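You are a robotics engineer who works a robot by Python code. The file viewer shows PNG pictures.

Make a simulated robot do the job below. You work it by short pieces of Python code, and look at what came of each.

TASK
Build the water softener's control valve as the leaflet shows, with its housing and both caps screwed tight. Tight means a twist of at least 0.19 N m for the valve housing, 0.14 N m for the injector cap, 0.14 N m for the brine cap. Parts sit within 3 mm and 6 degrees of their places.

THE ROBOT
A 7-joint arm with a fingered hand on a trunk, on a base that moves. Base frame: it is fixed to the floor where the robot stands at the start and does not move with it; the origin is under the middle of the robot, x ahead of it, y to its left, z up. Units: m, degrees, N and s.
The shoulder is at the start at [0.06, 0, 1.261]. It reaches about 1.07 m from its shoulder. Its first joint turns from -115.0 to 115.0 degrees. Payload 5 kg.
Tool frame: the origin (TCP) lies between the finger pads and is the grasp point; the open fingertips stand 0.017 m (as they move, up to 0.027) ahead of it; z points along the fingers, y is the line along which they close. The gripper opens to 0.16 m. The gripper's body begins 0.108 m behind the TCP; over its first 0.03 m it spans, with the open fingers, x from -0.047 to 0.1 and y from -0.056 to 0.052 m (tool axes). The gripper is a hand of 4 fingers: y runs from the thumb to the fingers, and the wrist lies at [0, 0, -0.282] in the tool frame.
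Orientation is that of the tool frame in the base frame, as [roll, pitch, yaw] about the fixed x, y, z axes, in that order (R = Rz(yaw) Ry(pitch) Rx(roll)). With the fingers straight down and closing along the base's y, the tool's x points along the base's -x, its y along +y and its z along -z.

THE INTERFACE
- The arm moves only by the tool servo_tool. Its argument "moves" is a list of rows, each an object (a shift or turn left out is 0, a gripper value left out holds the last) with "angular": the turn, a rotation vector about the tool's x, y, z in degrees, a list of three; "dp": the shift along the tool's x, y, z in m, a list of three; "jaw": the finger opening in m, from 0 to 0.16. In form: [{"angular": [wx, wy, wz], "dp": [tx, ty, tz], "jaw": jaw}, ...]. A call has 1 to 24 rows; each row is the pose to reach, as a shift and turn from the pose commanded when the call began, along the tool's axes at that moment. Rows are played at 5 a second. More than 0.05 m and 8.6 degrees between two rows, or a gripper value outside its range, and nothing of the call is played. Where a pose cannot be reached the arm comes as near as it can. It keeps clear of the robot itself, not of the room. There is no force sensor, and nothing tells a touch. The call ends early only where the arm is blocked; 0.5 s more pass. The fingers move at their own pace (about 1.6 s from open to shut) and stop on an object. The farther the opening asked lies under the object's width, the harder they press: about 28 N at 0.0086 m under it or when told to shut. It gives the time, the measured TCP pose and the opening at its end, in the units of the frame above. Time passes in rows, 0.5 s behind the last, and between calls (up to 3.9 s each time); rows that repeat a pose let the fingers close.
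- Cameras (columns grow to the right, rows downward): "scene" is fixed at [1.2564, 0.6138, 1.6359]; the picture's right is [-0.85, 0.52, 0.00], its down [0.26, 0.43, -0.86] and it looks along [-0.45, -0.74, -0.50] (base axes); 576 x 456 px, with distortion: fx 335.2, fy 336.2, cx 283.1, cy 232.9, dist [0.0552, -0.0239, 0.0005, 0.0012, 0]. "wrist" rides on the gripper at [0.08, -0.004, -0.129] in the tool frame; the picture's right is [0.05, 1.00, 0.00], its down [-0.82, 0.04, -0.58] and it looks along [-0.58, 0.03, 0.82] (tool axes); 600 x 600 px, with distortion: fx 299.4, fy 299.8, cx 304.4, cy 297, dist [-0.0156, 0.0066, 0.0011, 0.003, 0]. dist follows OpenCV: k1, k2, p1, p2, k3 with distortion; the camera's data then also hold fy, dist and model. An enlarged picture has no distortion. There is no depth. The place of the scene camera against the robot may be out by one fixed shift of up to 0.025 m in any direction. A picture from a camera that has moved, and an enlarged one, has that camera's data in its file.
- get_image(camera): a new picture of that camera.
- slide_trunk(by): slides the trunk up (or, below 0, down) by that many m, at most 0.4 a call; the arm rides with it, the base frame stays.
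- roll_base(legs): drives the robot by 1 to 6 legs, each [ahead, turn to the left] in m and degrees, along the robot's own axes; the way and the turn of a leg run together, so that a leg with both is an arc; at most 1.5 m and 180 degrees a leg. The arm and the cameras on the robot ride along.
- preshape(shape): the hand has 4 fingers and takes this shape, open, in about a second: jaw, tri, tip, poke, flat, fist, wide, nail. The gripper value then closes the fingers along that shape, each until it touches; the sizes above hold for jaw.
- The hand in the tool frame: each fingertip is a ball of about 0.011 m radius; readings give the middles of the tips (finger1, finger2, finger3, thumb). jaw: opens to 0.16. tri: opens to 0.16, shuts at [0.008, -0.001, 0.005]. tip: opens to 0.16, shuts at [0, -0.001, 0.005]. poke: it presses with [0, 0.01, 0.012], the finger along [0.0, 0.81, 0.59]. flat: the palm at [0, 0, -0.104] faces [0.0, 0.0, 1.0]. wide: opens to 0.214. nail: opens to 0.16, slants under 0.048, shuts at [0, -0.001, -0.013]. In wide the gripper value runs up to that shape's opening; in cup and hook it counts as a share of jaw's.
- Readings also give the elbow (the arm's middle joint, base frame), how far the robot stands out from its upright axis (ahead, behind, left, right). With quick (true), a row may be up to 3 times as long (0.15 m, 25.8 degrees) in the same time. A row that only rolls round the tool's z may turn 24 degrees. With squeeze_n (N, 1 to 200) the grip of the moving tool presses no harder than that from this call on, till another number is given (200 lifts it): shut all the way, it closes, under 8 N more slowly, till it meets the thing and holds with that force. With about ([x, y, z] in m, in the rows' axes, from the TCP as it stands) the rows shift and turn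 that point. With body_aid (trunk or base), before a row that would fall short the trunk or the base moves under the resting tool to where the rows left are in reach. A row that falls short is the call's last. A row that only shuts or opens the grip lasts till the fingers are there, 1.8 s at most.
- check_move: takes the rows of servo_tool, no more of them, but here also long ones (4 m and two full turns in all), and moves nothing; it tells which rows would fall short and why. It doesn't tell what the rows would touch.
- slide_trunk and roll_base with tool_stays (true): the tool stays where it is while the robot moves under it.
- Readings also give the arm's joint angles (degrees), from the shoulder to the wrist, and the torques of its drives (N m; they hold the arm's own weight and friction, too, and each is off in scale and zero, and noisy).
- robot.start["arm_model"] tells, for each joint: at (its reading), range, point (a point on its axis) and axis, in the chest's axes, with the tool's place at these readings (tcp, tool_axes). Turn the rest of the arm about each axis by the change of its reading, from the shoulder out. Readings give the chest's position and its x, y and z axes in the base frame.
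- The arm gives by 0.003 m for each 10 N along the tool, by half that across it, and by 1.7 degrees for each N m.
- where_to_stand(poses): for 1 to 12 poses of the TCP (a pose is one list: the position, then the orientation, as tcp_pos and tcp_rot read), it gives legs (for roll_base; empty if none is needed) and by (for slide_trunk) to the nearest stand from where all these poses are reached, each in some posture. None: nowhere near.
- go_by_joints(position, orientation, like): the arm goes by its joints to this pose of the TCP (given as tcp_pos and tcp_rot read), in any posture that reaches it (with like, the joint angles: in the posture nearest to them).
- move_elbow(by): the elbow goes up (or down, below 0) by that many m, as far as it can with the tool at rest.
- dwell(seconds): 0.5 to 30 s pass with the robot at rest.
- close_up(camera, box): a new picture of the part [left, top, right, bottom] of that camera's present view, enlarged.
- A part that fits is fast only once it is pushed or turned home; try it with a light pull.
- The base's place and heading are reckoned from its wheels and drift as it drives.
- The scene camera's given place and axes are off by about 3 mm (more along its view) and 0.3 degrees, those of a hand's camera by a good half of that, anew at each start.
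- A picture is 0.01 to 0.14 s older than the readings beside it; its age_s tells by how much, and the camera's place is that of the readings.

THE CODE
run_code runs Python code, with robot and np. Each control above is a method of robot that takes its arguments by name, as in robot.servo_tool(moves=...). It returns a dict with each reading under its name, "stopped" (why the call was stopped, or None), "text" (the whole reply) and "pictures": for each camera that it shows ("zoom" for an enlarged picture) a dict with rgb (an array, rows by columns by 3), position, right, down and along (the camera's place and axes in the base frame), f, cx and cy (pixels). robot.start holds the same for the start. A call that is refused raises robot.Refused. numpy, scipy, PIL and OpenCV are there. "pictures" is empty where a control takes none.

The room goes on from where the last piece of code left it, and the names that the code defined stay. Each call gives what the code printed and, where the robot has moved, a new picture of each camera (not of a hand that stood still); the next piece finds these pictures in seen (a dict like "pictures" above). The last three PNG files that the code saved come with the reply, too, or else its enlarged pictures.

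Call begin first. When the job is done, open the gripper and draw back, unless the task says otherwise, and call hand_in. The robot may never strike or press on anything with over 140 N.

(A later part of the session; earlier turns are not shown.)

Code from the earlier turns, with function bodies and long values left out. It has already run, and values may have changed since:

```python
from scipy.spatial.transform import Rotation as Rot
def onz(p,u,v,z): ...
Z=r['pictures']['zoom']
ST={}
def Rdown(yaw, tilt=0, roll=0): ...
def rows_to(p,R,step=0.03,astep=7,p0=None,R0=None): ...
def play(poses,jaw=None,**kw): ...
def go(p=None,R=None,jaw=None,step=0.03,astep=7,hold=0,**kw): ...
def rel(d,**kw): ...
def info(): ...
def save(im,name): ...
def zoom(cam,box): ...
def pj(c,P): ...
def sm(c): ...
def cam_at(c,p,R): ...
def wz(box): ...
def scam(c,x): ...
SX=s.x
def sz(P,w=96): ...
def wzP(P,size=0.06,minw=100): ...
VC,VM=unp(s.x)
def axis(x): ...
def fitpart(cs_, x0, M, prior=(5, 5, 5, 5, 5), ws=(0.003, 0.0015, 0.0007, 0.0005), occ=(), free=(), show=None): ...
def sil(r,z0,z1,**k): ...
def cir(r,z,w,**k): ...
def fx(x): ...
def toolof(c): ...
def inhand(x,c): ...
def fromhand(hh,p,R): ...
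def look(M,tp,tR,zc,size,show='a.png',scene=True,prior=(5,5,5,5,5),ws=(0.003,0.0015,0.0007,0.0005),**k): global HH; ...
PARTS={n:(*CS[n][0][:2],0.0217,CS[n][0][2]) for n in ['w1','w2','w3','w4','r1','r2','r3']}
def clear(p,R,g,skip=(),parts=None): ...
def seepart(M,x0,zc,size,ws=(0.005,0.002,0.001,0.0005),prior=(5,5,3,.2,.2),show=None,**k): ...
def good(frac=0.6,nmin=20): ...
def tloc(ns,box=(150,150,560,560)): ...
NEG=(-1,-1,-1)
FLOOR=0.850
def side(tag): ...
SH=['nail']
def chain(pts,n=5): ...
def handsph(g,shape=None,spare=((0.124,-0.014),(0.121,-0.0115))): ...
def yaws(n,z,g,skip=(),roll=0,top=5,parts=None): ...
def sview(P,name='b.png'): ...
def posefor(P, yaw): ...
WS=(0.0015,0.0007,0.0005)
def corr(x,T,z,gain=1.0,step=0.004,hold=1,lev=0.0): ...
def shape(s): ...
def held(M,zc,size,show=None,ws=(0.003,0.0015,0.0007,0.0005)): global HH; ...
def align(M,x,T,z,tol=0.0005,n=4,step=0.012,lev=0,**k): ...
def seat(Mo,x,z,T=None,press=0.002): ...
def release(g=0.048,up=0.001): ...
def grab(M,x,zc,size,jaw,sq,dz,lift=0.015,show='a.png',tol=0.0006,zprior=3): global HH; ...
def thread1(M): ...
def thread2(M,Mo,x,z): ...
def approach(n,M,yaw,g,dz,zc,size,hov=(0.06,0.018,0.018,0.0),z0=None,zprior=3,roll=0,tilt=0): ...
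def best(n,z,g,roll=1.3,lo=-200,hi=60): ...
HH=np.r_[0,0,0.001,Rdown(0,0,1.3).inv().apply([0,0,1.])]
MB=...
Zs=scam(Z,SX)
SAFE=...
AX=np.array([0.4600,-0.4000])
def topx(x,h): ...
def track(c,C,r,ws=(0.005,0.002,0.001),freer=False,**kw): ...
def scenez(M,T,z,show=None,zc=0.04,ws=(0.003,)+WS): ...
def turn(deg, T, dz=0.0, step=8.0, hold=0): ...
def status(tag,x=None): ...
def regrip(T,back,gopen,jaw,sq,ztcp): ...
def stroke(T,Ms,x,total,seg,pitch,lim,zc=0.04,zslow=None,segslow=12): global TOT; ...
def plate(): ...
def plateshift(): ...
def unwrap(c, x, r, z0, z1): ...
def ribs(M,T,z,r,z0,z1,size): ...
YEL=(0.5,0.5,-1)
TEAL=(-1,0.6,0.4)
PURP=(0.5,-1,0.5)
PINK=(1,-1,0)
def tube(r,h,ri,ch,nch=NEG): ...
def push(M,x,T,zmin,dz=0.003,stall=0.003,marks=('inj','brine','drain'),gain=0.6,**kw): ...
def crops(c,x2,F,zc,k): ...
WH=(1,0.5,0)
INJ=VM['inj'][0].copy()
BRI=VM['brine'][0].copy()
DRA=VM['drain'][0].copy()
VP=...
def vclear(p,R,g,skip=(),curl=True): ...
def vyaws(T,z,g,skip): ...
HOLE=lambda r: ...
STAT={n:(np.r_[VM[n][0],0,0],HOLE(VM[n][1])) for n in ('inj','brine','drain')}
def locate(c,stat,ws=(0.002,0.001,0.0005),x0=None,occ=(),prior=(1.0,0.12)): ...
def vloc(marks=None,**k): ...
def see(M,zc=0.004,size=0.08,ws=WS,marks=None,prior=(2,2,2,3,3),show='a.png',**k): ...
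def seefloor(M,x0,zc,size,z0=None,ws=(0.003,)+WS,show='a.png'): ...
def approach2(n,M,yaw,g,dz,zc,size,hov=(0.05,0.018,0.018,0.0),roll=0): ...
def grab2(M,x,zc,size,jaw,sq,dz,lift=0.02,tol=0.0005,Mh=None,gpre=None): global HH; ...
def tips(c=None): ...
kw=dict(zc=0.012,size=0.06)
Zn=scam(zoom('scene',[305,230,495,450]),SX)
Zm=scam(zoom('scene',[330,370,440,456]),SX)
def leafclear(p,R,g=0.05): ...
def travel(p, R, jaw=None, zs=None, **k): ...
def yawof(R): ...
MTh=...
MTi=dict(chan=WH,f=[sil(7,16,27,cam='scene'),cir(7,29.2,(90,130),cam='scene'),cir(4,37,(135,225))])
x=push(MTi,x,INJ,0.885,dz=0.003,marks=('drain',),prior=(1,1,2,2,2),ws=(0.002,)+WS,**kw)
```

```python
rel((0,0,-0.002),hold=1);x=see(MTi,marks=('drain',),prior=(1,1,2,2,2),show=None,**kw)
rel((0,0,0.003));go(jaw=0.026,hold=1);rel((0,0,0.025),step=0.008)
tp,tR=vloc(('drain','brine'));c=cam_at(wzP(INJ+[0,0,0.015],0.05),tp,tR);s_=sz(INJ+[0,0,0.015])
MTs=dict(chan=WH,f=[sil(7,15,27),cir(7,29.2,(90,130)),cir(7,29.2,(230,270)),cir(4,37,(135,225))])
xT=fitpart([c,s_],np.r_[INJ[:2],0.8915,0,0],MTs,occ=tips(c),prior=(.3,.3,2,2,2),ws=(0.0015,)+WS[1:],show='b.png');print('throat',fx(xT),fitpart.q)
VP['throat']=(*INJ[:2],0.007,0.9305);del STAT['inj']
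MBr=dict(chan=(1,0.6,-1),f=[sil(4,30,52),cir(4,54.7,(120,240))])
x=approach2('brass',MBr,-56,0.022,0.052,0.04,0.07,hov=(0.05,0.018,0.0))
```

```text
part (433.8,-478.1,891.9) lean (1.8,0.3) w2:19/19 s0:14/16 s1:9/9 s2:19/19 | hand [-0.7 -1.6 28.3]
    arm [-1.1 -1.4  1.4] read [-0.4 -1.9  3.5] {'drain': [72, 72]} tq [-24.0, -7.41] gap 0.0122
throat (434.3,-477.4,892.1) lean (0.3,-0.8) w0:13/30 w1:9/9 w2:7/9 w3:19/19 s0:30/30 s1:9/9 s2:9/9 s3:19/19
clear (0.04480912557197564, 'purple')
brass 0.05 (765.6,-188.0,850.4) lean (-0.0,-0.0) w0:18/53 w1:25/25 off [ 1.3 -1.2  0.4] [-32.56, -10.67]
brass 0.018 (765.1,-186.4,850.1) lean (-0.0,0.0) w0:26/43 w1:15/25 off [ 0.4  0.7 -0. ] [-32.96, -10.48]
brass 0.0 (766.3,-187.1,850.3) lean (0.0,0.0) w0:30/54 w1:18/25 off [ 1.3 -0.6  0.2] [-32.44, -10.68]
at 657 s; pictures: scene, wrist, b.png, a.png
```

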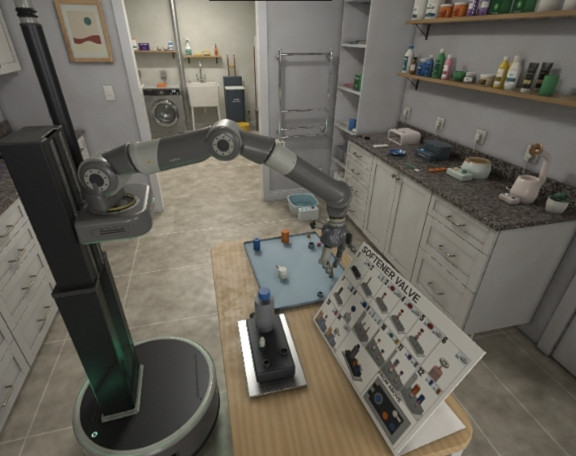

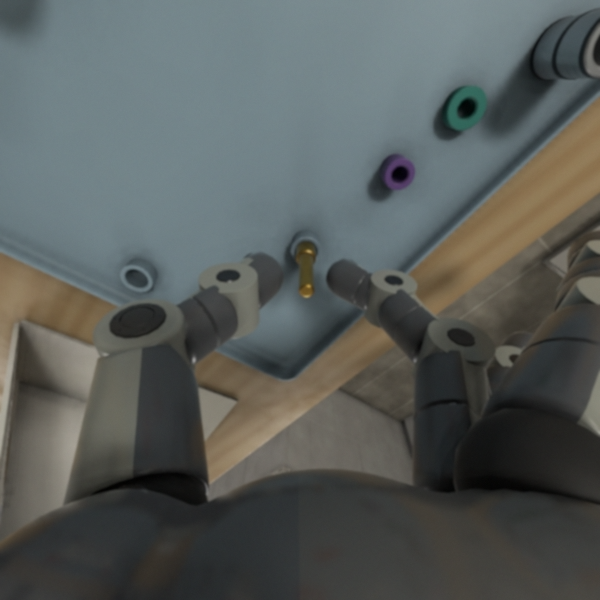

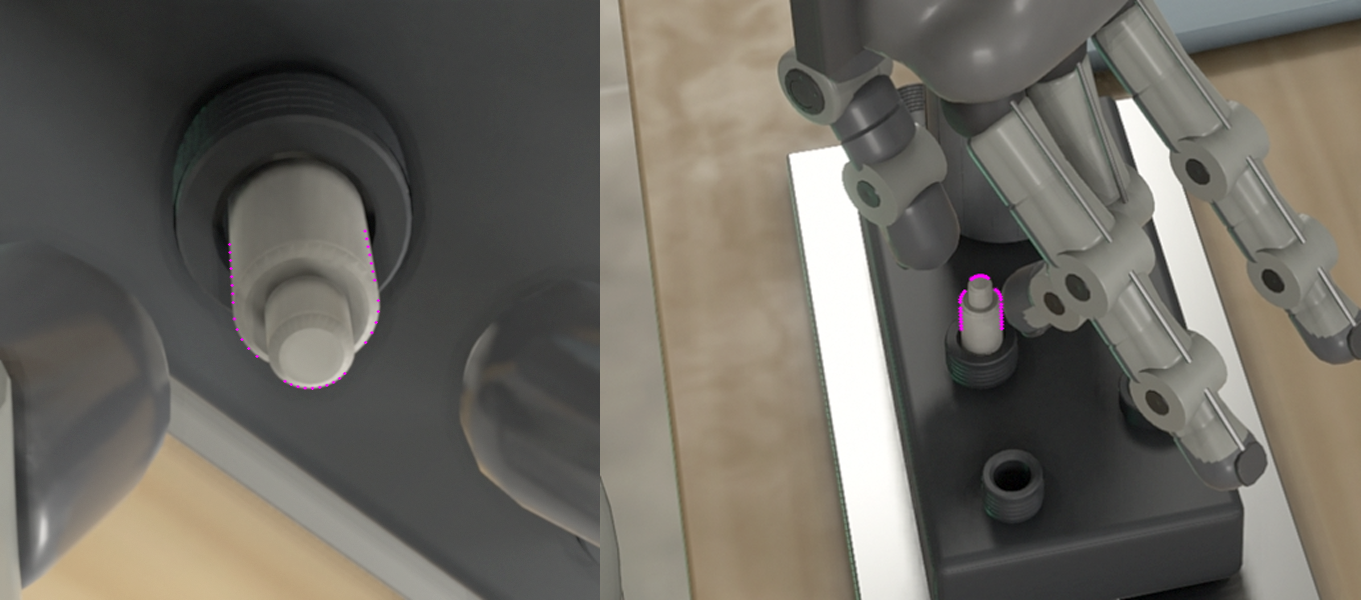

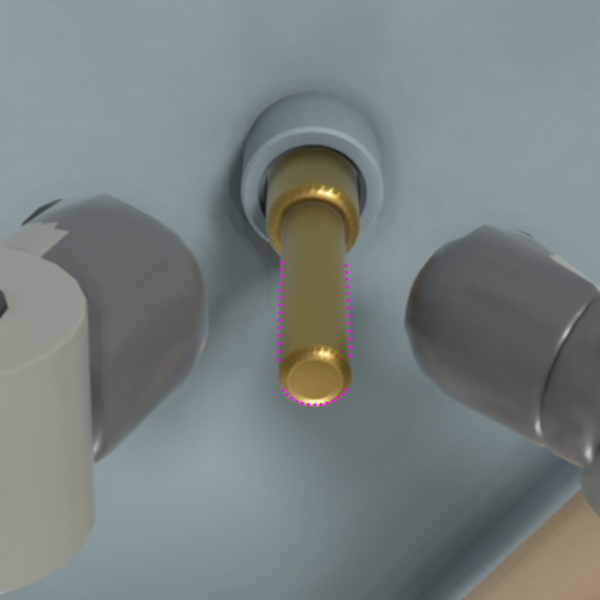

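```python
BRS=(1,0.6,-1.3)
MBr=dict(chan=BRS,f=[sil(3.95,30,52),cir(3.95,54.7,(120,240))])
MBh=dict(chan=BRS,f=[sil(3.95,28,52),cir(3.95,54.7,(120,240)),sil(5.95,2,18),cir(5.95,1,(-60,60))])
x=grab2(MBr,x,0.035,0.07,0.001,6,0.052,Mh=MBh,tol=0.0004,gpre=0.015)
```

```text
centre off [ 1.1 -1.3 -0.8] [-32.55, -10.95]
centre off [-0.9  0.7 -0.9] [-32.81, -10.55]
centre off [-0.7  0.7 -0.9] [-33.0, -10.84]
centre off [ 0.  -0.6 -1. ] [-32.48, -11.01]
centre off [-0.4 -0.2 -1. ] [-32.38, -10.98]
gap 0.0036 [[0.03, 0.1037, 0.0009], [-0.0003, 0.0117, 0.0055], [-0.0299, 0.1044, 0.0006], [-0.0002, -0.015, 0.0037]]
closed (765.8,-187.6,849.6) lean (0.0,0.0) w0:2/12 w1:17/21
lifted (763.1,-188.2,869.6) lean (3.0,0.9) w0:10/16 w1:17/22 w2:34/40 w3:22/25 hand [ 1.  -2.5 52.7] gap 0.0032
at 662 s; pictures: scene, wrist, a.png
```

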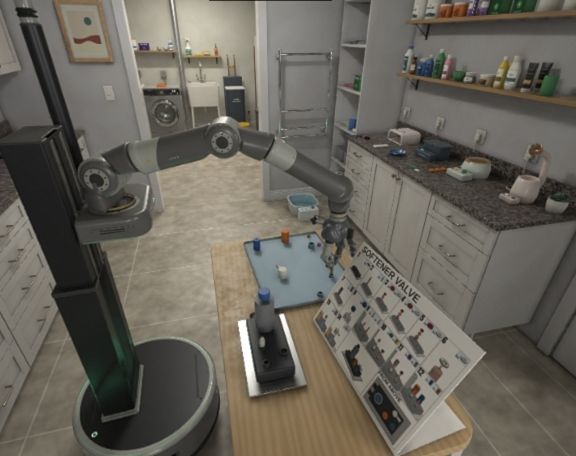

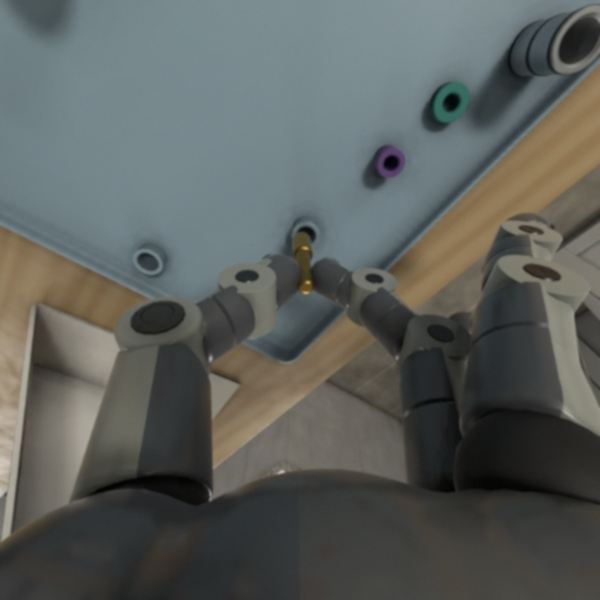

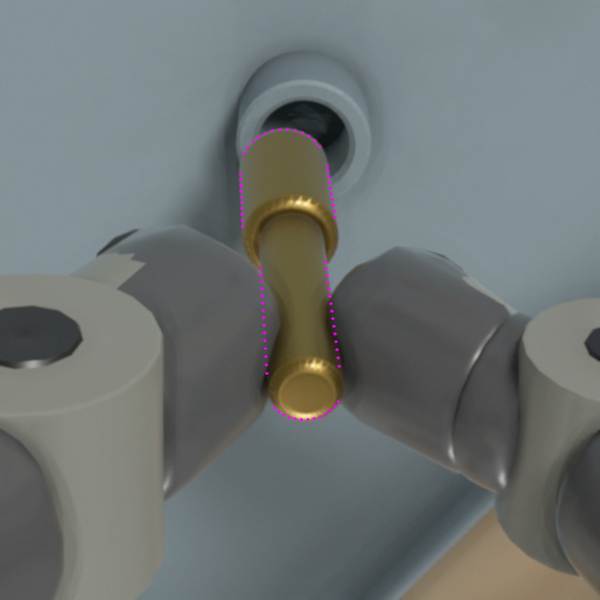

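```python
PARTS['brass']=(*PARTS['brass'][:2],0.009,0.860)
rel((0,0,0.03),step=0.01);x=seepart(MBh,fromhand(HH,ST['cp'],ST['cR']),0.035,0.07,prior=(2,2,0.1,3,3),ws=(0.002,)+WS);HH=inhand(x,seepart.c);print(fx(x),fitpart.q)
p,R=posefor(np.r_[BRI[:2],0.917],-140);print(vclear(p-[0,0,0.027],R,0.022,('brine',)));travel(p,R,zs=1.10);info()
STAT['throat']=(xT,MTs)
kw=dict(zc=0.02,size=0.085)
x=see(MBh,ws=(0.003,0.002)+WS,prior=(3,3,1,4,4),**kw);print(((x[:3]-BRI)*1e3).round(1))
```

```text
(763.1,-188.3,899.6) lean (3.0,1.0) w0:11/14 w1:16/22 w2:17/40 w3:21/25
(0.02393304057087128, 'throat')
t 669.8 p [ 0.42832585 -0.53775137  0.9692    ] err mm [-3.1 -1.7 -0.6] rot err [-0.2  -0.11  0.03] gap 0.003 q [43.4, 50.5, -17.9, 82.9, 4.1, 53.7, -31.5]
part (428.8,-537.9,915.4) lean (1.1,-0.7) w0:9/15 w1:19/24 w2:27/37 w3:15/15 s0:17/25 s1:15/25 s2:37/40 s3:25/25 | hand [ 0.8 -3.3 52.9]
    arm [-2.2 -2.  -1.4] read [-3.1 -1.7 -0.6] {'brine': [57, 58], 'drain': [72, 72], 'throat': [30, 67]} tq [-28.7, -9.5] gap 0.003
[-2.9 -1.7 11.8]
at 670 s; pictures: scene, wrist, a.png
```

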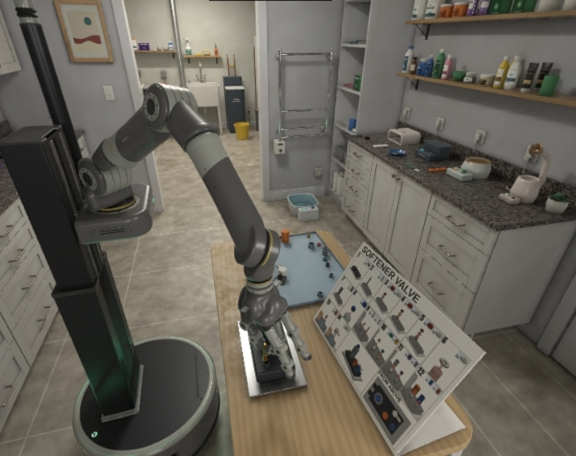

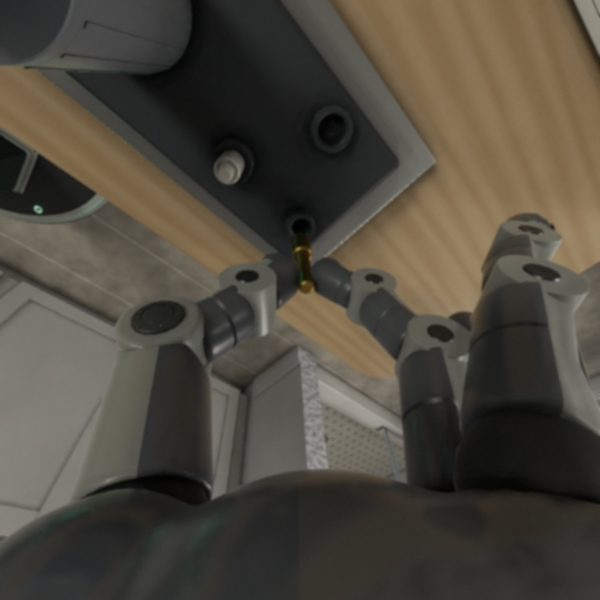

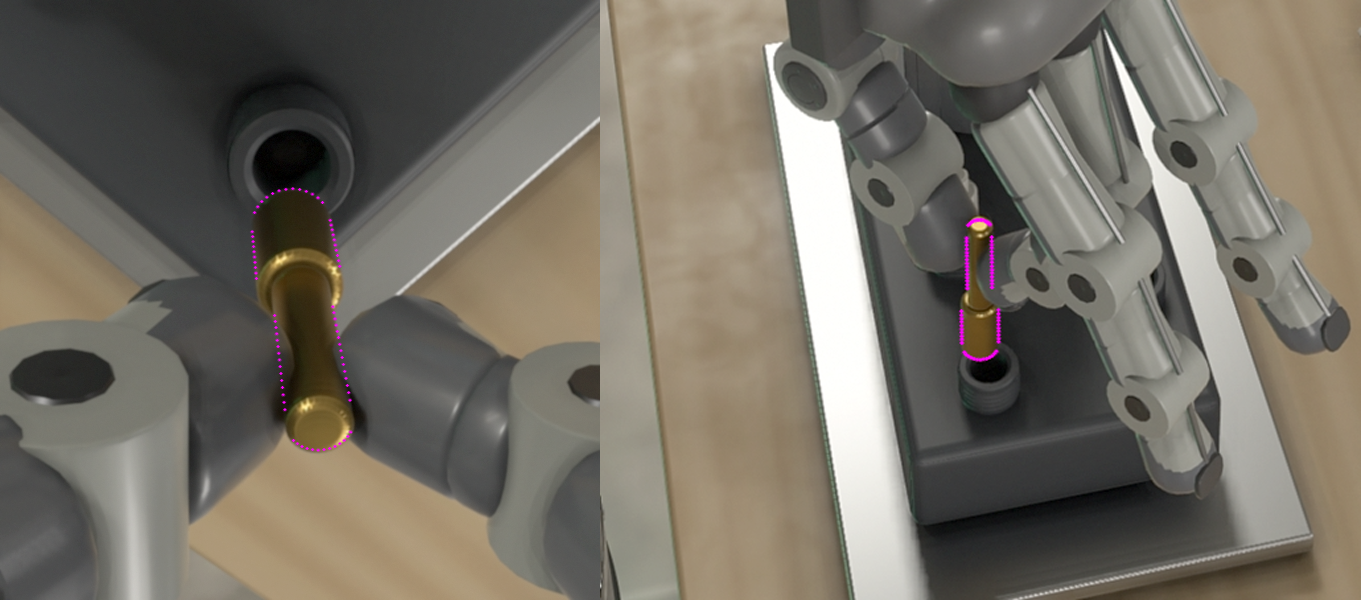

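```python
del STAT['throat']
def corr(x,T,z,gain=1.0,step=0.004,hold=1,lev=0.0):
    d=np.r_[(T[:2]-x[:2])*gain,z-x[2]];R=ST['cR']
    if lev:
        dR=Rot.from_rotvec(np.array([x[4],-x[3],0])*lev,degrees=True);v=R.apply(HH[:3]);R=dR*R;d=d+v-dR.apply(v)
    go(ST['cp']+d,R,step=step,hold=hold)
def align(M,x,T,z,tol=0.0005,n=5,step=0.012,lev=0,**k):
    for i in range(n):
        corr(x,T,z,step=step,gain=0.7 if i==0 else 0.8,lev=lev if i==0 else 0,hold=0);x=see(M,**k)
        if np.linalg.norm(x[:2]-T[:2])<tol: break
    return x
x=align(MBh,x,BRI,BRI[2]+0.0018,tol=0.0006,lev=0.8,show='b.png',ws=(0.002,)+WS,**kw)
assert np.linalg.norm(x[:2]-BRI[:2])<0.0011
MBi=dict(chan=BRS,f=[sil(3.95,28,52),cir(3.95,54.7,(120,240)),sil(5.95,15,18)])
x=push(MBi,x,BRI,0.885,dz=0.003,marks=('drain',),prior=(1,1,2,2,2),ws=(0.002,)+WS,**kw)
```

```text
part (431.4,-535.8,905.7) lean (0.1,-0.4) w0:1/7 w1:21/24 w2:19/32 w3:23/23 s0:18/25 s1:15/25 s2:33/40 s3:25/25 | hand [ 0.7 -3.2 53. ]
    arm [-1.7 -1.1 -0.9] read [-1.8 -0.7 -1.3] {'brine': [36, 52], 'drain': [68, 72]} tq [-28.7, -9.41] gap 0.003
part (431.9,-537.0,902.2) lean (1.4,0.6) w0:4/7 w1:21/25 w2:6/10 s0:24/24 s1:25/25 s2:6/10 | hand [ 0.1 -3.5 51.7]
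    arm [-0.6 -2.  -2.8] read [ 1.  -0.3 -1.5] {'drain': [72, 72]} tq [-28.97, -9.45] gap 0.003
part (431.6,-536.3,900.2) lean (1.4,0.5) w0:1/7 w1:21/25 w2:4/10 s0:24/24 s1:21/25 s2:6/10 | hand [ 0.  -3.3 52. ]
    arm [-0.9 -1.6 -1.4] read [ 0.1 -0.5  0.9] {'drain': [71, 72]} tq [-28.43, -9.87] gap 0.003
part (431.6,-536.2,896.2) lean (1.0,0.6) w0:4/7 w1:21/25 w2:5/10 s0:24/24 s1:25/25 s2:5/10 | hand [ 0.1 -3.2 52. ]
    arm [-1.1 -1.5 -2.5] read [-1.3 -0.4  0.2] {'drain': [71, 72]} tq [-28.01, -9.69] gap 0.003
part (431.6,-536.1,893.0) lean (1.5,1.4) w0:7/13 w1:21/25 w2:5/10 s0:24/24 s1:25/25 s2:5/10 | hand [-0.5 -2.9 51.9]
    arm [-0.8 -0.8 -2.7] read [-0.7  0.5 -0.3] {'drain': [72, 72]} tq [-28.64, -9.41] gap 0.003
part (431.3,-536.5,891.8) lean (2.8,1.1) w0:7/10 w1:23/25 w2:7/10 s0:24/25 s1:25/25 s2:6/10 | hand [-1.1 -3.8 51.3]
    arm [-0.1 -1.4 -1.6] read [-0.1 -1.5  0.7] {'drain': [72, 72]} tq [-26.53, -9.14] gap 0.003
part (431.1,-536.0,891.7) lean (1.8,1.5) w0:6/9 w1:22/25 w2:2/7 s0:28/30 s1:25/25 s2:5/10 | hand [-1.4 -2.8 48. ]
    arm [-0.8 -0.5 -2. ] read [ 0.3  0.5 -0.9] {'drain': [72, 72]} tq [-27.65, -8.62] gap 0.0029
asked z 887.7
at 674 s; pictures: scene, wrist, b.png, a.png
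```

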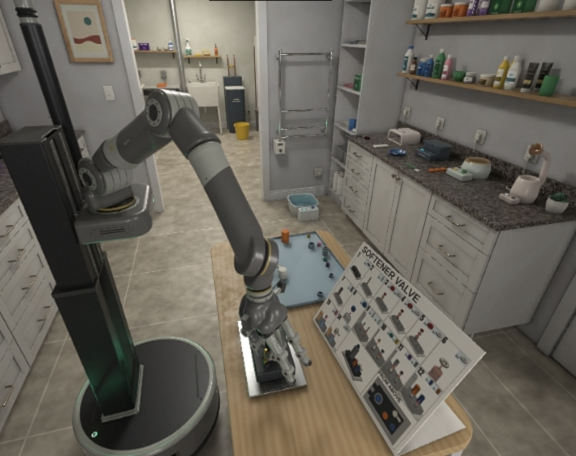

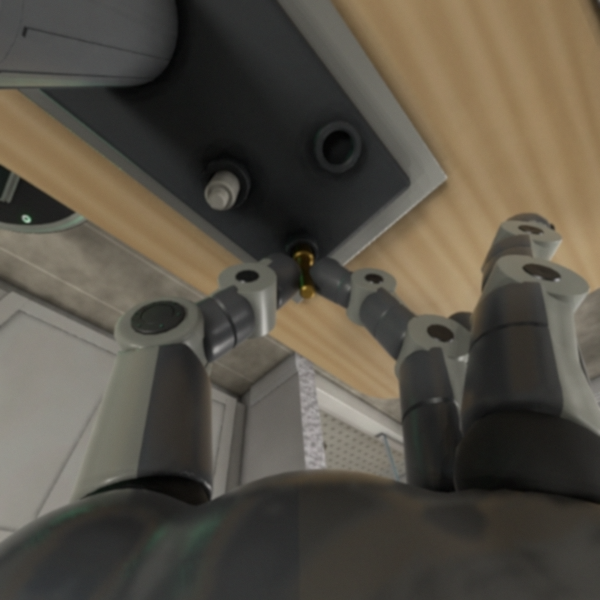

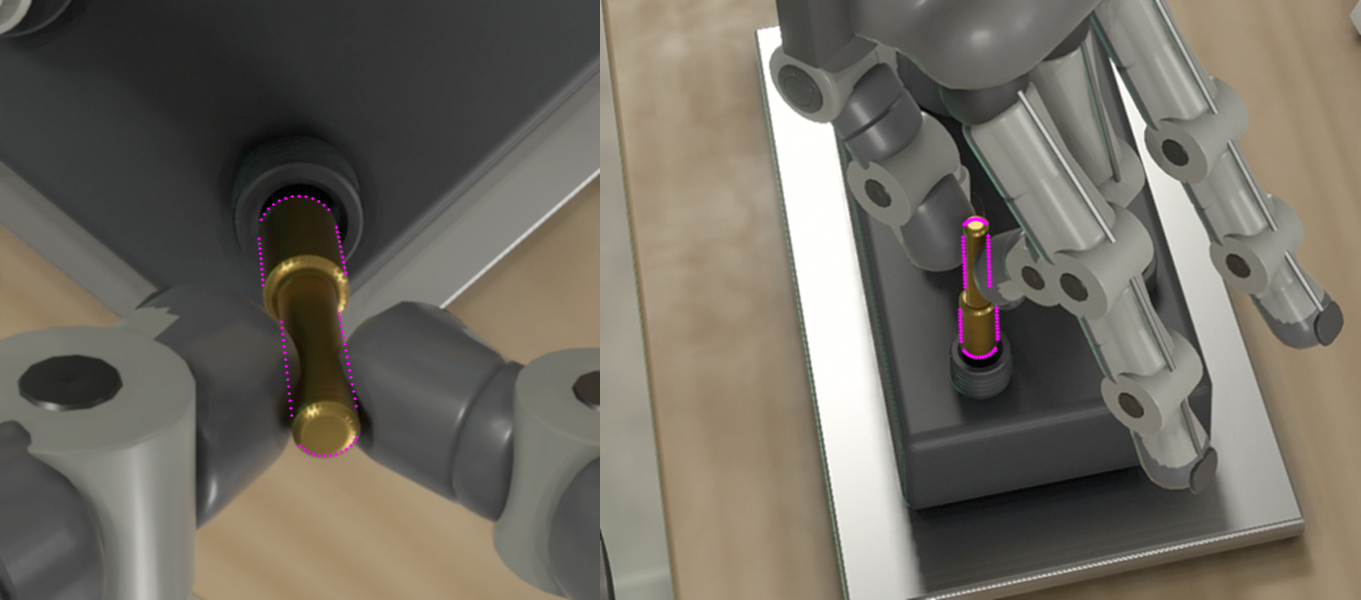

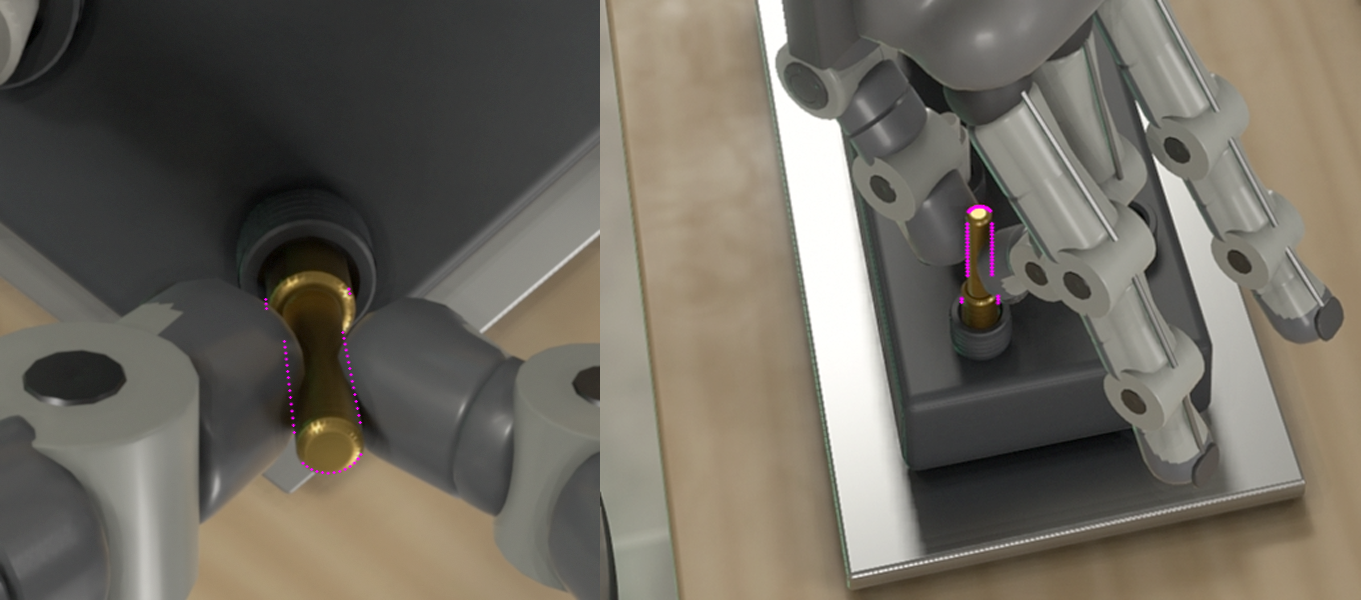

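```python
rel((0,0,0.001));go(jaw=0.02,hold=1);rel((0,0,0.03),step=0.008)
tp,tR=vloc();c=cam_at(wzP(BRI+[0,0,0.025],0.06),tp,tR);s_=sz(BRI+[0,0,0.015])
MBs=dict(chan=BRS,f=[sil(3.95,28,52),cir(3.95,54.7,(120,240)),sil(5.95,15,18)])
xB=fitpart([c,s_],np.r_[BRI[:2],0.8915,0,0],MBs,occ=tips(c),prior=(.3,.3,2,2,2),ws=(0.0015,)+WS[1:],show='a.png');print('stem',fx(xB),fitpart.q,xB[:3]+axis(xB)*0.055)
VP['stem']=(*BRI[:2],0.006,0.948);del STAT['brine']
go(np.r_[ST['cp'][:2],1.07])
SH[0]='nail'
for n in ['teal','purple','yellow','pink']: yaws(n,FLOOR+0.0012,2*PARTS[n][2]+0.007,roll=1.3)
yaws('teal',FLOOR+0.0012,0.026,roll=1.3,skip=('screen',))
SH[0]='tip'
for n in ['teal','purple','yellow','pink']: yaws(n,FLOOR+0.0212,2*PARTS[n][2]+0.007)
```

```text
stem (431.8,-535.6,892.8) lean (-1.2,-0.6) w0:22/46 w1:19/25 w2:2/10 s0:42/60 s1:17/25 s2:7/10 [ 0.43058549 -0.53616024  0.94781909]
teal -152:4.3(purple) -136:2.8(rim) 40:-0.3(holder) -54:-0.9(rim) -232:-4.8(rim)
purple 36:8.6(teal) -130:5.8(rim) -48:5.6(rim) -148:4.0(rim) -224:2.9(teal)
yellow -54:-0.9(rim) -116:-1.7(rim) 46:-2.8(rim) 14:-4.6(rim) -12:-4.7(rim)
pink -162:2.1(screen) -20:0.2(screen) -194:-0.6(screen) -148:-2.3(rim) 22:-2.7(rim)
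teal -152:4.3(purple) -136:2.8(rim) -44:1.8(rim) -218:0.4(rim) 40:-0.3(holder)
teal -136:13.1(rim) 48:12.6(rim) -252:7.1(rim) -66:7.0(screen) 22:1.6(holder)
purple 56:17.3(rim) -126:15.0(teal) -248:14.4(teal) -60:13.2(teal) 16:3.7(teal)
yellow -58:8.7(rim) -116:8.1(rim) 56:6.8(orange) -232:5.4(rim) 76:-13.5(orange)
pink -12:9.0(screen) 10:8.6(screen) -162:8.1(screen) -194:6.3(screen) 52:-3.9(rim)
at 678 s; pictures: scene, wrist, a.png
```

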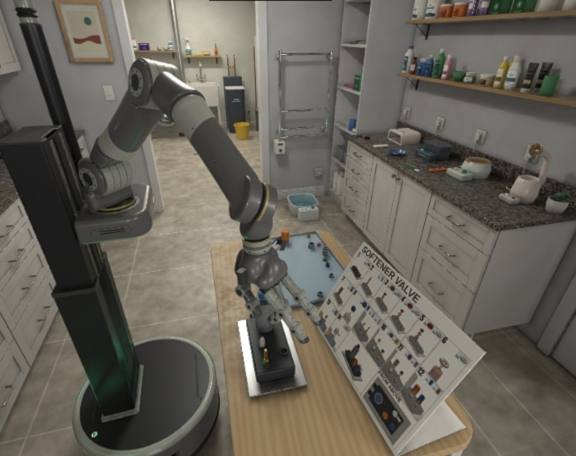

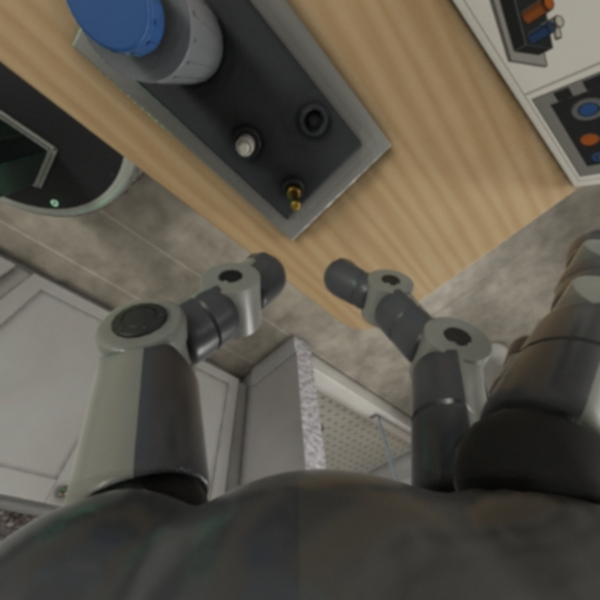

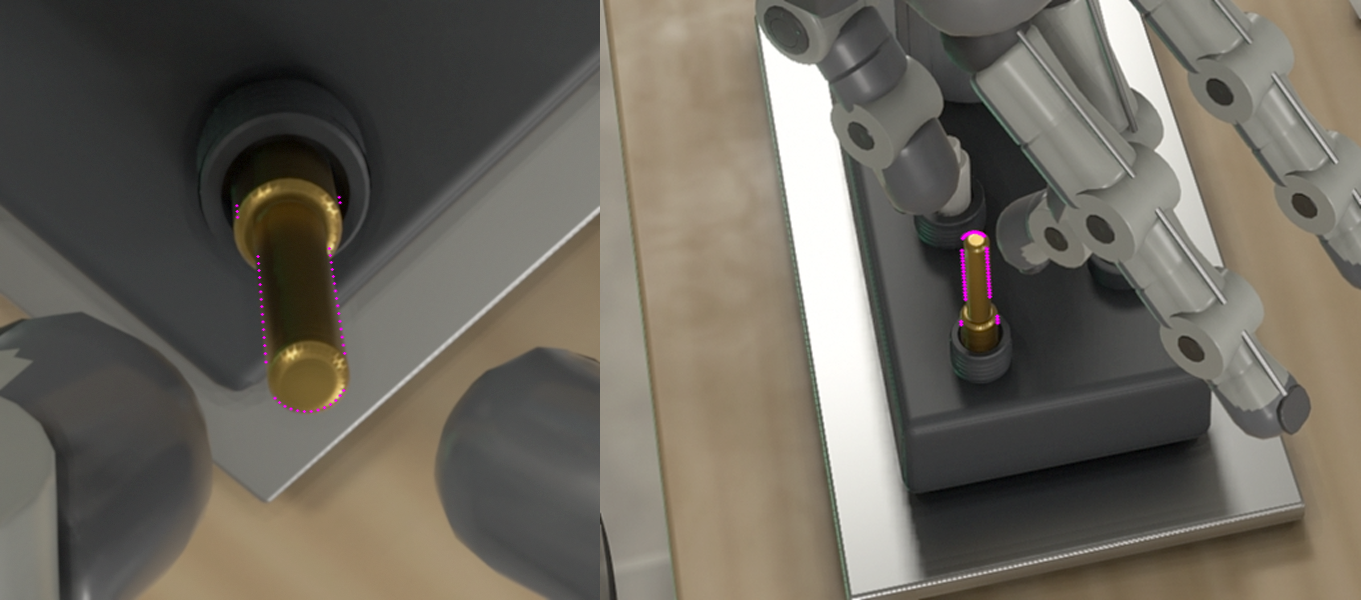

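```python
for c in VC[:6]: sm(c)
for n,T,r0 in (('inj',INJ,12),('brine',BRI,10.5),('drain',DRA,11.7)):
    M=dict(chan=(1,1,1),f=[cir(r0,-0.6,(100,260),thr=0.6)])
    xx=fitpart([VC[i] for i in (0,1,2,3,4,5)],np.r_[T,0,0],M,prior=(.01,.01,.01,.01,.01),ws=(0.0012,0.0007,0.0005),free=[(0,'r'),(0,'z')]);print(n,fitpart.q,fitpart.F[0]['r'],fitpart.F[0]['z'])
    STAT[n+'rim']=(np.r_[T,0,0],dict(chan=(1,1,1),f=[dict(fitpart.F[0])]))
STAT['foot']=(np.r_[AX,0.8913,0,0],dict(chan=(1,1,1),f=[cir(27.25,0.3,(-50,50))]))
STAT['throat']=(xT,dict(chan=WH,f=MTs['f'][1:]))
def vloc(marks=None,**k):
    st={n:STAT[n] for n in (STAT if marks is None else marks) if n in STAT}
    c=cam_at(dict(f=299.4,cx=304.4,cy=297.),ST['cp'],ST['cR'])
    u=np.array([pj(c,s[0][:3]) for s in st.values()]);u=np.clip(u,0,600);lo=u.min(0)-40;hi=u.max(0)+40;w=min(590,max(150,max(hi-lo)));m=(lo+hi)/2
    l,t=np.clip(m-w/2,0,600-w);c=wz([l,t,l+w,t+w])
    S=handsph(ST['r']['finger_gap'],spare=(ST['r']['fingertips'][0][1:],));occ=[(ST['cp']+ST['cR'].apply(s[:3]),s[3]+0.001) for s in S[:-2]]
    occ+=[(np.r_[AX,z],0.026) for z in np.arange(0.935,1.0,0.012)]
    c,y=locate(c,st,x0=np.r_[(ST['p']-ST['cp'])*1e3*0.85-[0,0,0.6],0,0,0],occ=occ,ws=(0.0018,0.001,0.0006,0.0005));vloc.c=c;vloc.x=y
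    return toolof(c)
def target(M,x0,zc,size,show=None,prior=(.3,.3,0.7,2,2)):
    tp,tR=toolof(vloc.c);P=x0[:3]+[0,0,zc];c=cam_at(wzP(P,size),tp,tR)
    x=fitpart([c,sz(P)],x0,M,occ=tips(c),prior=prior,ws=(0.0015,)+WS[1:],show=show);print('target',fx(x),fitpart.q);return x
MBs=dict(chan=BRS,f=[sil(3.95,26,53,cam='scene'),cir(3.95,54.7,(100,260)),cir(5.95,18.8,(90,130)),cir(5.95,18.8,(230,270))])
for yw,z_ in ((-140,0.985),(-220,0.985),(-140,0.97)):
    go(np.r_[BRI[:2],1.07],Rdown(yw)) if abs(yw-yawof(ST['cR']))>5 else None
    go(np.r_[BRI[:2],z_+0.01],Rdown(yw),jaw=0.04);vloc();print(vloc.x.round(2),((ST['p']-ST['cp'])*1e3).round(1),locate.q)
    xB=target(MBs,np.r_[BRI[:2],0.892,0,0],0.03,0.06,'a.png');print('top',((xB[:3]+axis(xB)*0.055)*1e3).round(1))
```

```text
inj w0:33/33 w0:33/33 w0:31/33 w0:31/33 w0:29/33 w0:33/33 0.012221484389935824 -0.00029069301133943234
brine w0:26/33 w0:28/33 w0:22/22 w0:6/21 w0:30/33 w0:25/33 0.009795637841289284 -0.00010743037816012869
drain w0:20/20 w0:31/31 w0:29/30 w0:29/33 w0:23/33 w0:21/21 0.012095433741467303 -0.00026206958460522754
[-0.4  -1.48 -3.68  0.13  0.01  0.03] [-1.3 -0.7 -2.2] {'drain': [72, 72], 'injrim': [12, 28], 'brinerim': [10, 22], 'drainrim': [32, 33], 'foot': [14, 19], 'throat': [9, 37]}
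target (431.8,-536.1,892.2) lean (-0.9,0.2) w1:29/33 w2:0/6 w3:6/9 s0:59/60 s1:21/33 s2:9/9 s3:8/9
top [ 430.9 -535.8  947.2]
[ 0.88 -3.78  0.32  0.01 -0.04  0.12] [ 0.2 -1.7  1. ] {'drain': [53, 72], 'brinerim': [8, 23], 'drainrim': [20, 33], 'foot': [13, 15]}
target (431.1,-536.4,894.3) lean (0.3,-0.4) w1:22/33 w2:5/9 w3:7/9 s0:25/30 s2:9/9
top [ 431.3 -536.8  949.3]
[-1.3  -3.14 -3.92  0.09  0.05 -0.1 ] [-2.3 -2.7 -1.7] {'drain': [69, 72], 'injrim': [11, 31], 'brinerim': [12, 19], 'drainrim': [29, 33], 'foot': [14, 17], 'throat': [9, 37]}
target (431.4,-536.4,892.3) lean (-0.2,0.5) w1:28/33 w2:0/9 w3:8/9 s0:59/60 s1:21/33 s2:7/9 s3:8/9
top [ 431.2 -535.9  947.3]
at 687 s; pictures: scene, wrist, a.png
```

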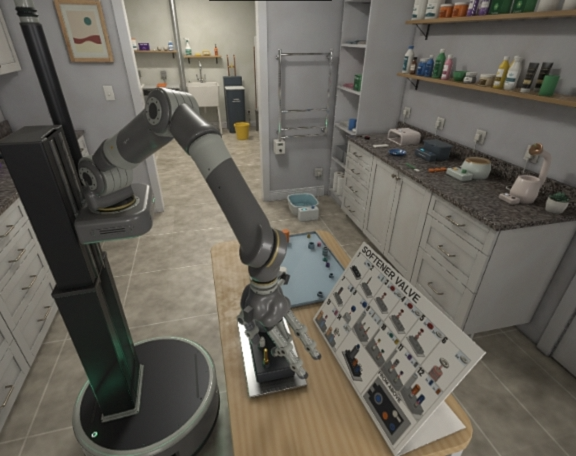

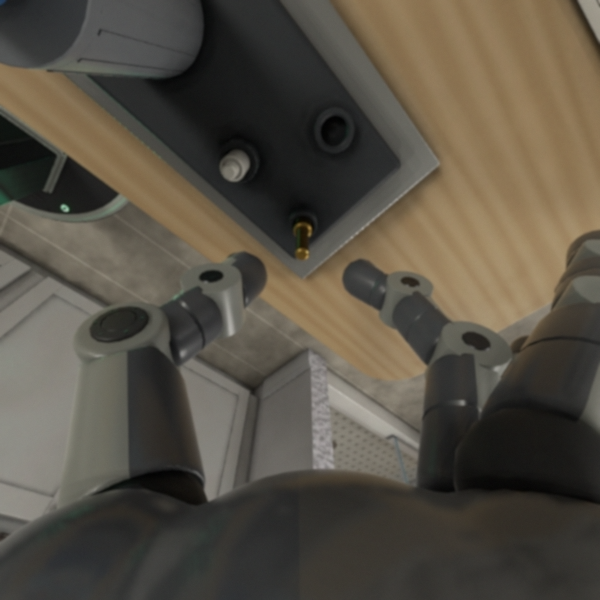

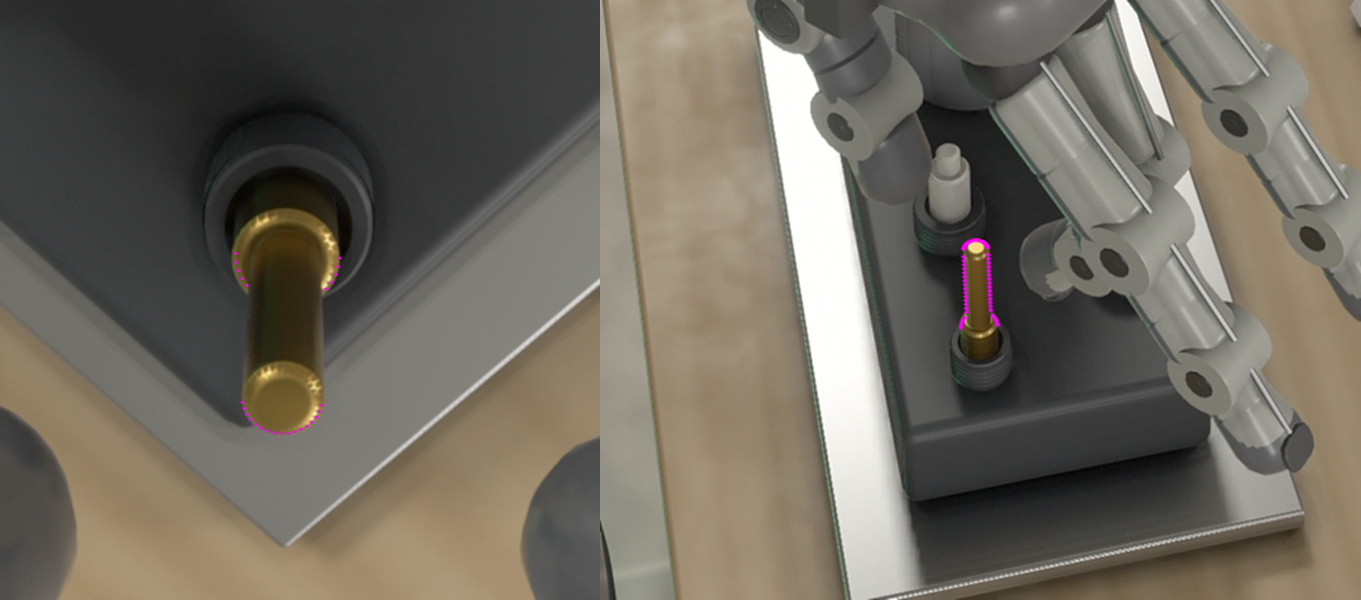

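```python
del STAT['throat'];STEM=np.array([0.4311,-0.5360])
go(np.r_[BRI[:2],1.07]);shape('nail');go(jaw=0.026)
def tube(r,h,ri,ch,nch=NEG):
    return dict(chan=ch,f=[cir(r,h,(100,260)),cir(r,0.3,(-65,65)),cir(ri,h,(-70,70),chan=nch,cam='wrist')])
MTe=tube(8.87,6.9,4.35,TEAL);MY=tube(6.8,12.9,4.35,YEL);MPu=tube(7.68,12.8,4.35,PURP);MPi=tube(7.9,15.8,2.1,PINK)
x=approach2('teal',MTe,-152,0.026,0.0012,0.004,0.055,roll=1.3);info()
sview(x[:3]+[0,0,0.02])
```

```text
clear (0.004283322351144002, 'purple')
teal 0.05 (781.0,-79.9,849.6) lean (0.0,0.0) w0:0/25 w1:0/4 w2:29/29 off [-1.1 -0.1 -0.4] [-32.59, -9.97]
teal 0.018 (781.3,-79.9,850.7) lean (-0.0,-0.0) w0:0/13 w1:0/19 w2:29/29 off [-0.4 -0.1  0.8] [-33.05, -9.89]
Traceback (most recent call last):
  File "code109", line 7, in <module>
    x=approach2('teal',MTe,-152,0.026,0.0012,0.004,0.055,roll=1.3);info()
  File "code98", line 15, in approach2
    if not good(0.5) or np.linalg.norm(x[:2]-K[:2])>0.006: raise RuntimeError('part not found')
                                                           ^^^^^^^^^^^^^^^^^^^^^^^^^^^^^^^^^^^^
RuntimeError: part not found
at 699 s; pictures: scene, wrist, a.png
```

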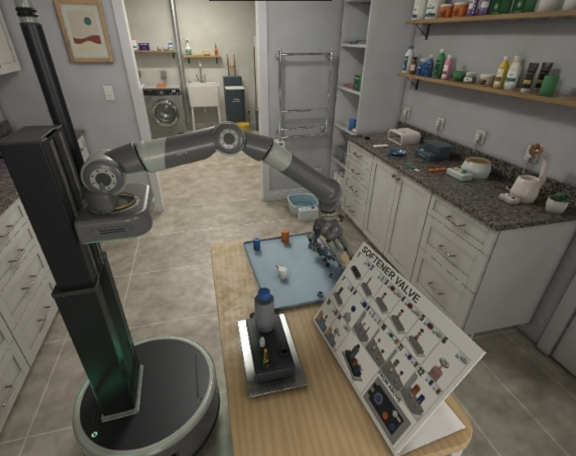

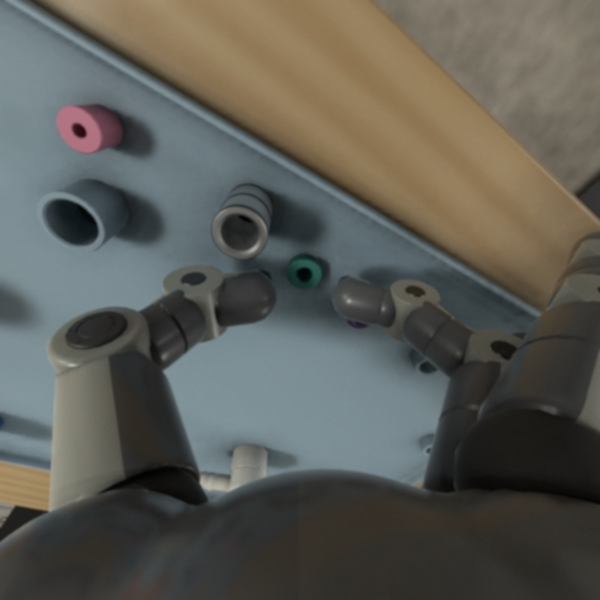

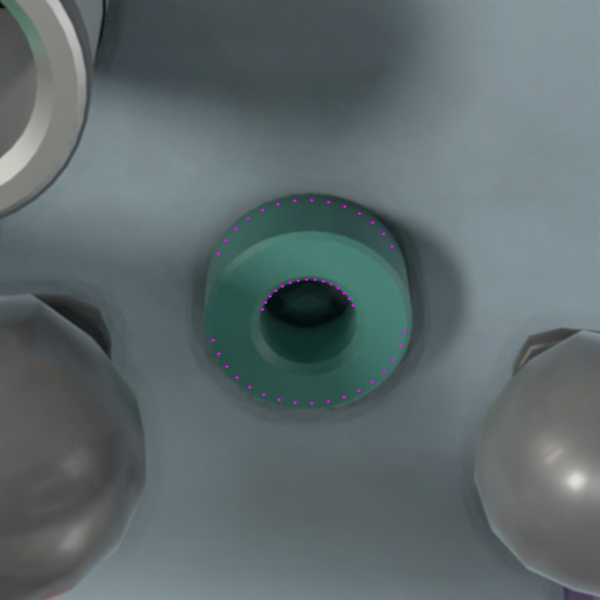

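```python
import inspect
print(MY,MPu,MPi,MB,MBs,MTs,sep='\n')
info()
K=np.r_[0.7813,-0.0799,FLOOR,0,0]
x=seepart(MTe,K,0.004,0.05,ws=(0.002,0.001,0.0007,0.0005),prior=(5,5,0.02,.05,.05),show='a.png',free=[((0,1),'r'),((0,2),'z'),(2,'r')])
print(fx(x),fitpart.q,fitpart.F)
```

```text
{'chan': (0.5, 0.5, -1), 'f': [{'k': 'c', 'r': 0.0068, 'z': 0.0129, 'w': (100, 260)}, {'k': 'c', 'r': 0.0068, 'z': 0.0003, 'w': (-65, 65)}, {'k': 'c', 'r': 0.00435, 'z': 0.0129, 'w': (-70, 70), 'chan': (-1, -1, -1), 'cam': 'wrist'}]}
{'chan': (0.5, -1, 0.5), 'f': [{'k': 'c', 'r': 0.00768, 'z': 0.0128, 'w': (100, 260)}, {'k': 'c', 'r': 0.00768, 'z': 0.0003, 'w': (-65, 65)}, {'k': 'c', 'r': 0.00435, 'z': 0.0128, 'w': (-70, 70), 'chan': (-1, -1, -1), 'cam': 'wrist'}]}
{'chan': (1, -1, 0), 'f': [{'k': 'c', 'r': 0.0079, 'z': 0.0158, 'w': (100, 260)}, {'k': 'c', 'r': 0.0079, 'z': 0.0003, 'w': (-65, 65)}, {'k': 'c', 'r': 0.0021000000000000003, 'z': 0.0158, 'w': (-70, 70), 'chan': (-1, -1, -1), 'cam': 'wrist'}]}
{'chan': (0, -1, 0.9), 'f': [{'k': 'c', 'r': 0.01445, 'z': 0.0503, 'w': 'far'}, {'k': 'sil', 'r': 0.01485, 'z0': 0.006, 'z1': 0.042}, {'k': 'c', 'r': 0.014400000000000001, 'z': 0.0003, 'w': (-55, 55)}, {'k': 'c', 'r': 0.0046, 'z': 0.0507, 'w': 'all', 'chan': (-1, -1, -1), 'cam': 'wrist'}]}
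{'chan': (1, 0.6, -1.3), 'f': [{'k': 'sil', 'r': 0.00395, 'z0': 0.026000000000000002, 'z1': 0.053, 'cam': 'scene'}, {'k': 'c', 'r': 0.00395, 'z': 0.054700000000000006, 'w': (100, 260)}, {'k': 'c', 'r': 0.00595, 'z': 0.0188, 'w': (90, 130)}, {'k': 'c', 'r': 0.00595, 'z': 0.0188, 'w': (230, 270)}]}
{'chan': (1, 0.5, 0), 'f': [{'k': 'sil', 'r': 0.007, 'z0': 0.015, 'z1': 0.027}, {'k': 'c', 'r': 0.007, 'z': 0.0292, 'w': (90, 130)}, {'k': 'c', 'r': 0.007, 'z': 0.0292, 'w': (230, 270)}, {'k': 'c', 'r': 0.004, 'z': 0.037, 'w': (135, 225)}]}
t 698.8 p [ 0.78235195 -0.08051488  0.8688    ] err mm [ 0.6 -0.7 -0.3] rot err [ 0.05 -0.09  0.  ] gap 0.0266 q [-1.5, 72.5, -16.3, 54.0, 0.4, 64.2, 30.6]
(780.9,-80.2,850.0) lean (0.0,0.0) w0:33/33 w1:24/24 w2:29/29 [{'k': 'c', 'r': np.float64(0.00949537017229154), 'z': np.float64(0.006994562384212159), 'w': (100, 260)}, {'k': 'c', 'r': np.float64(0.00949537017229154), 'z': 0.0003, 'w': (-65, 65)}, {'k': 'c', 'r': np.float64(0.004459763259950676), 'z': np.float64(0.006994562384212159), 'w': (-70, 70), 'chan': (-1, -1, -1), 'cam': 'wrist'}]
at 699 s; pictures: a.png
```

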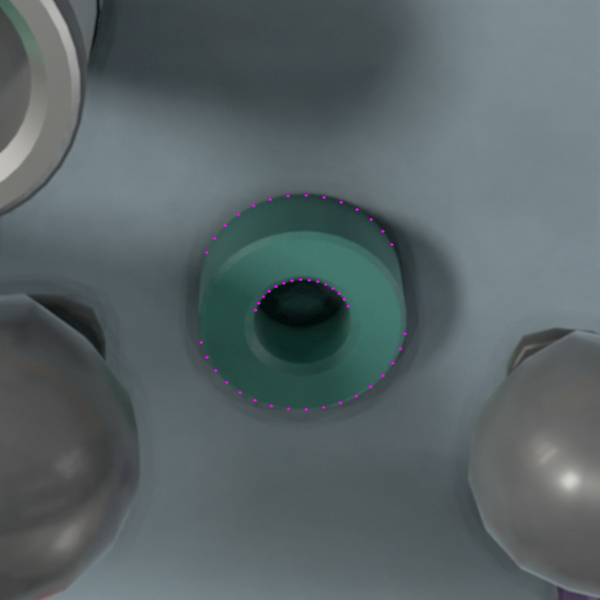

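```python
MTe=dict(chan=MTe['chan'],f=fitpart.F)
PARTS['teal']=(0.7810,-0.0802,0.0095,0.858)
R=ST['cR'];K=np.r_[0.7812,-0.0801,FLOOR]
go(K+[0,0,0.0005+0.010],step=0.006)
x=seefloor(MTe,K-(ST['p']-ST['cp'])*0.8,0.004,0.05);print(fx(x),fitpart.q,'off',((x[:3]-ST['cp'])*1e3).round(1));info()
print(clear(ST['cp']-[0,0,0.01],R,0.026,('teal',)))
```

```text
(782.5,-79.5,850.2) lean (-0.0,-0.0) w0:22/33 w1:21/24 w2:27/29 off [  1.3   0.6 -10.3]
t 699.5 p [ 0.77975504 -0.08126057  0.8608    ] err mm [-1.4 -1.2  0.3] rot err [ 0.05 -0.09  0.  ] gap 0.0266 q [-1.4, 73.2, -16.1, 54.0, 0.7, 63.3, 30.8]
(0.0032333117684346033, 'purple')
at 700 s; pictures: scene, wrist, a.png
```

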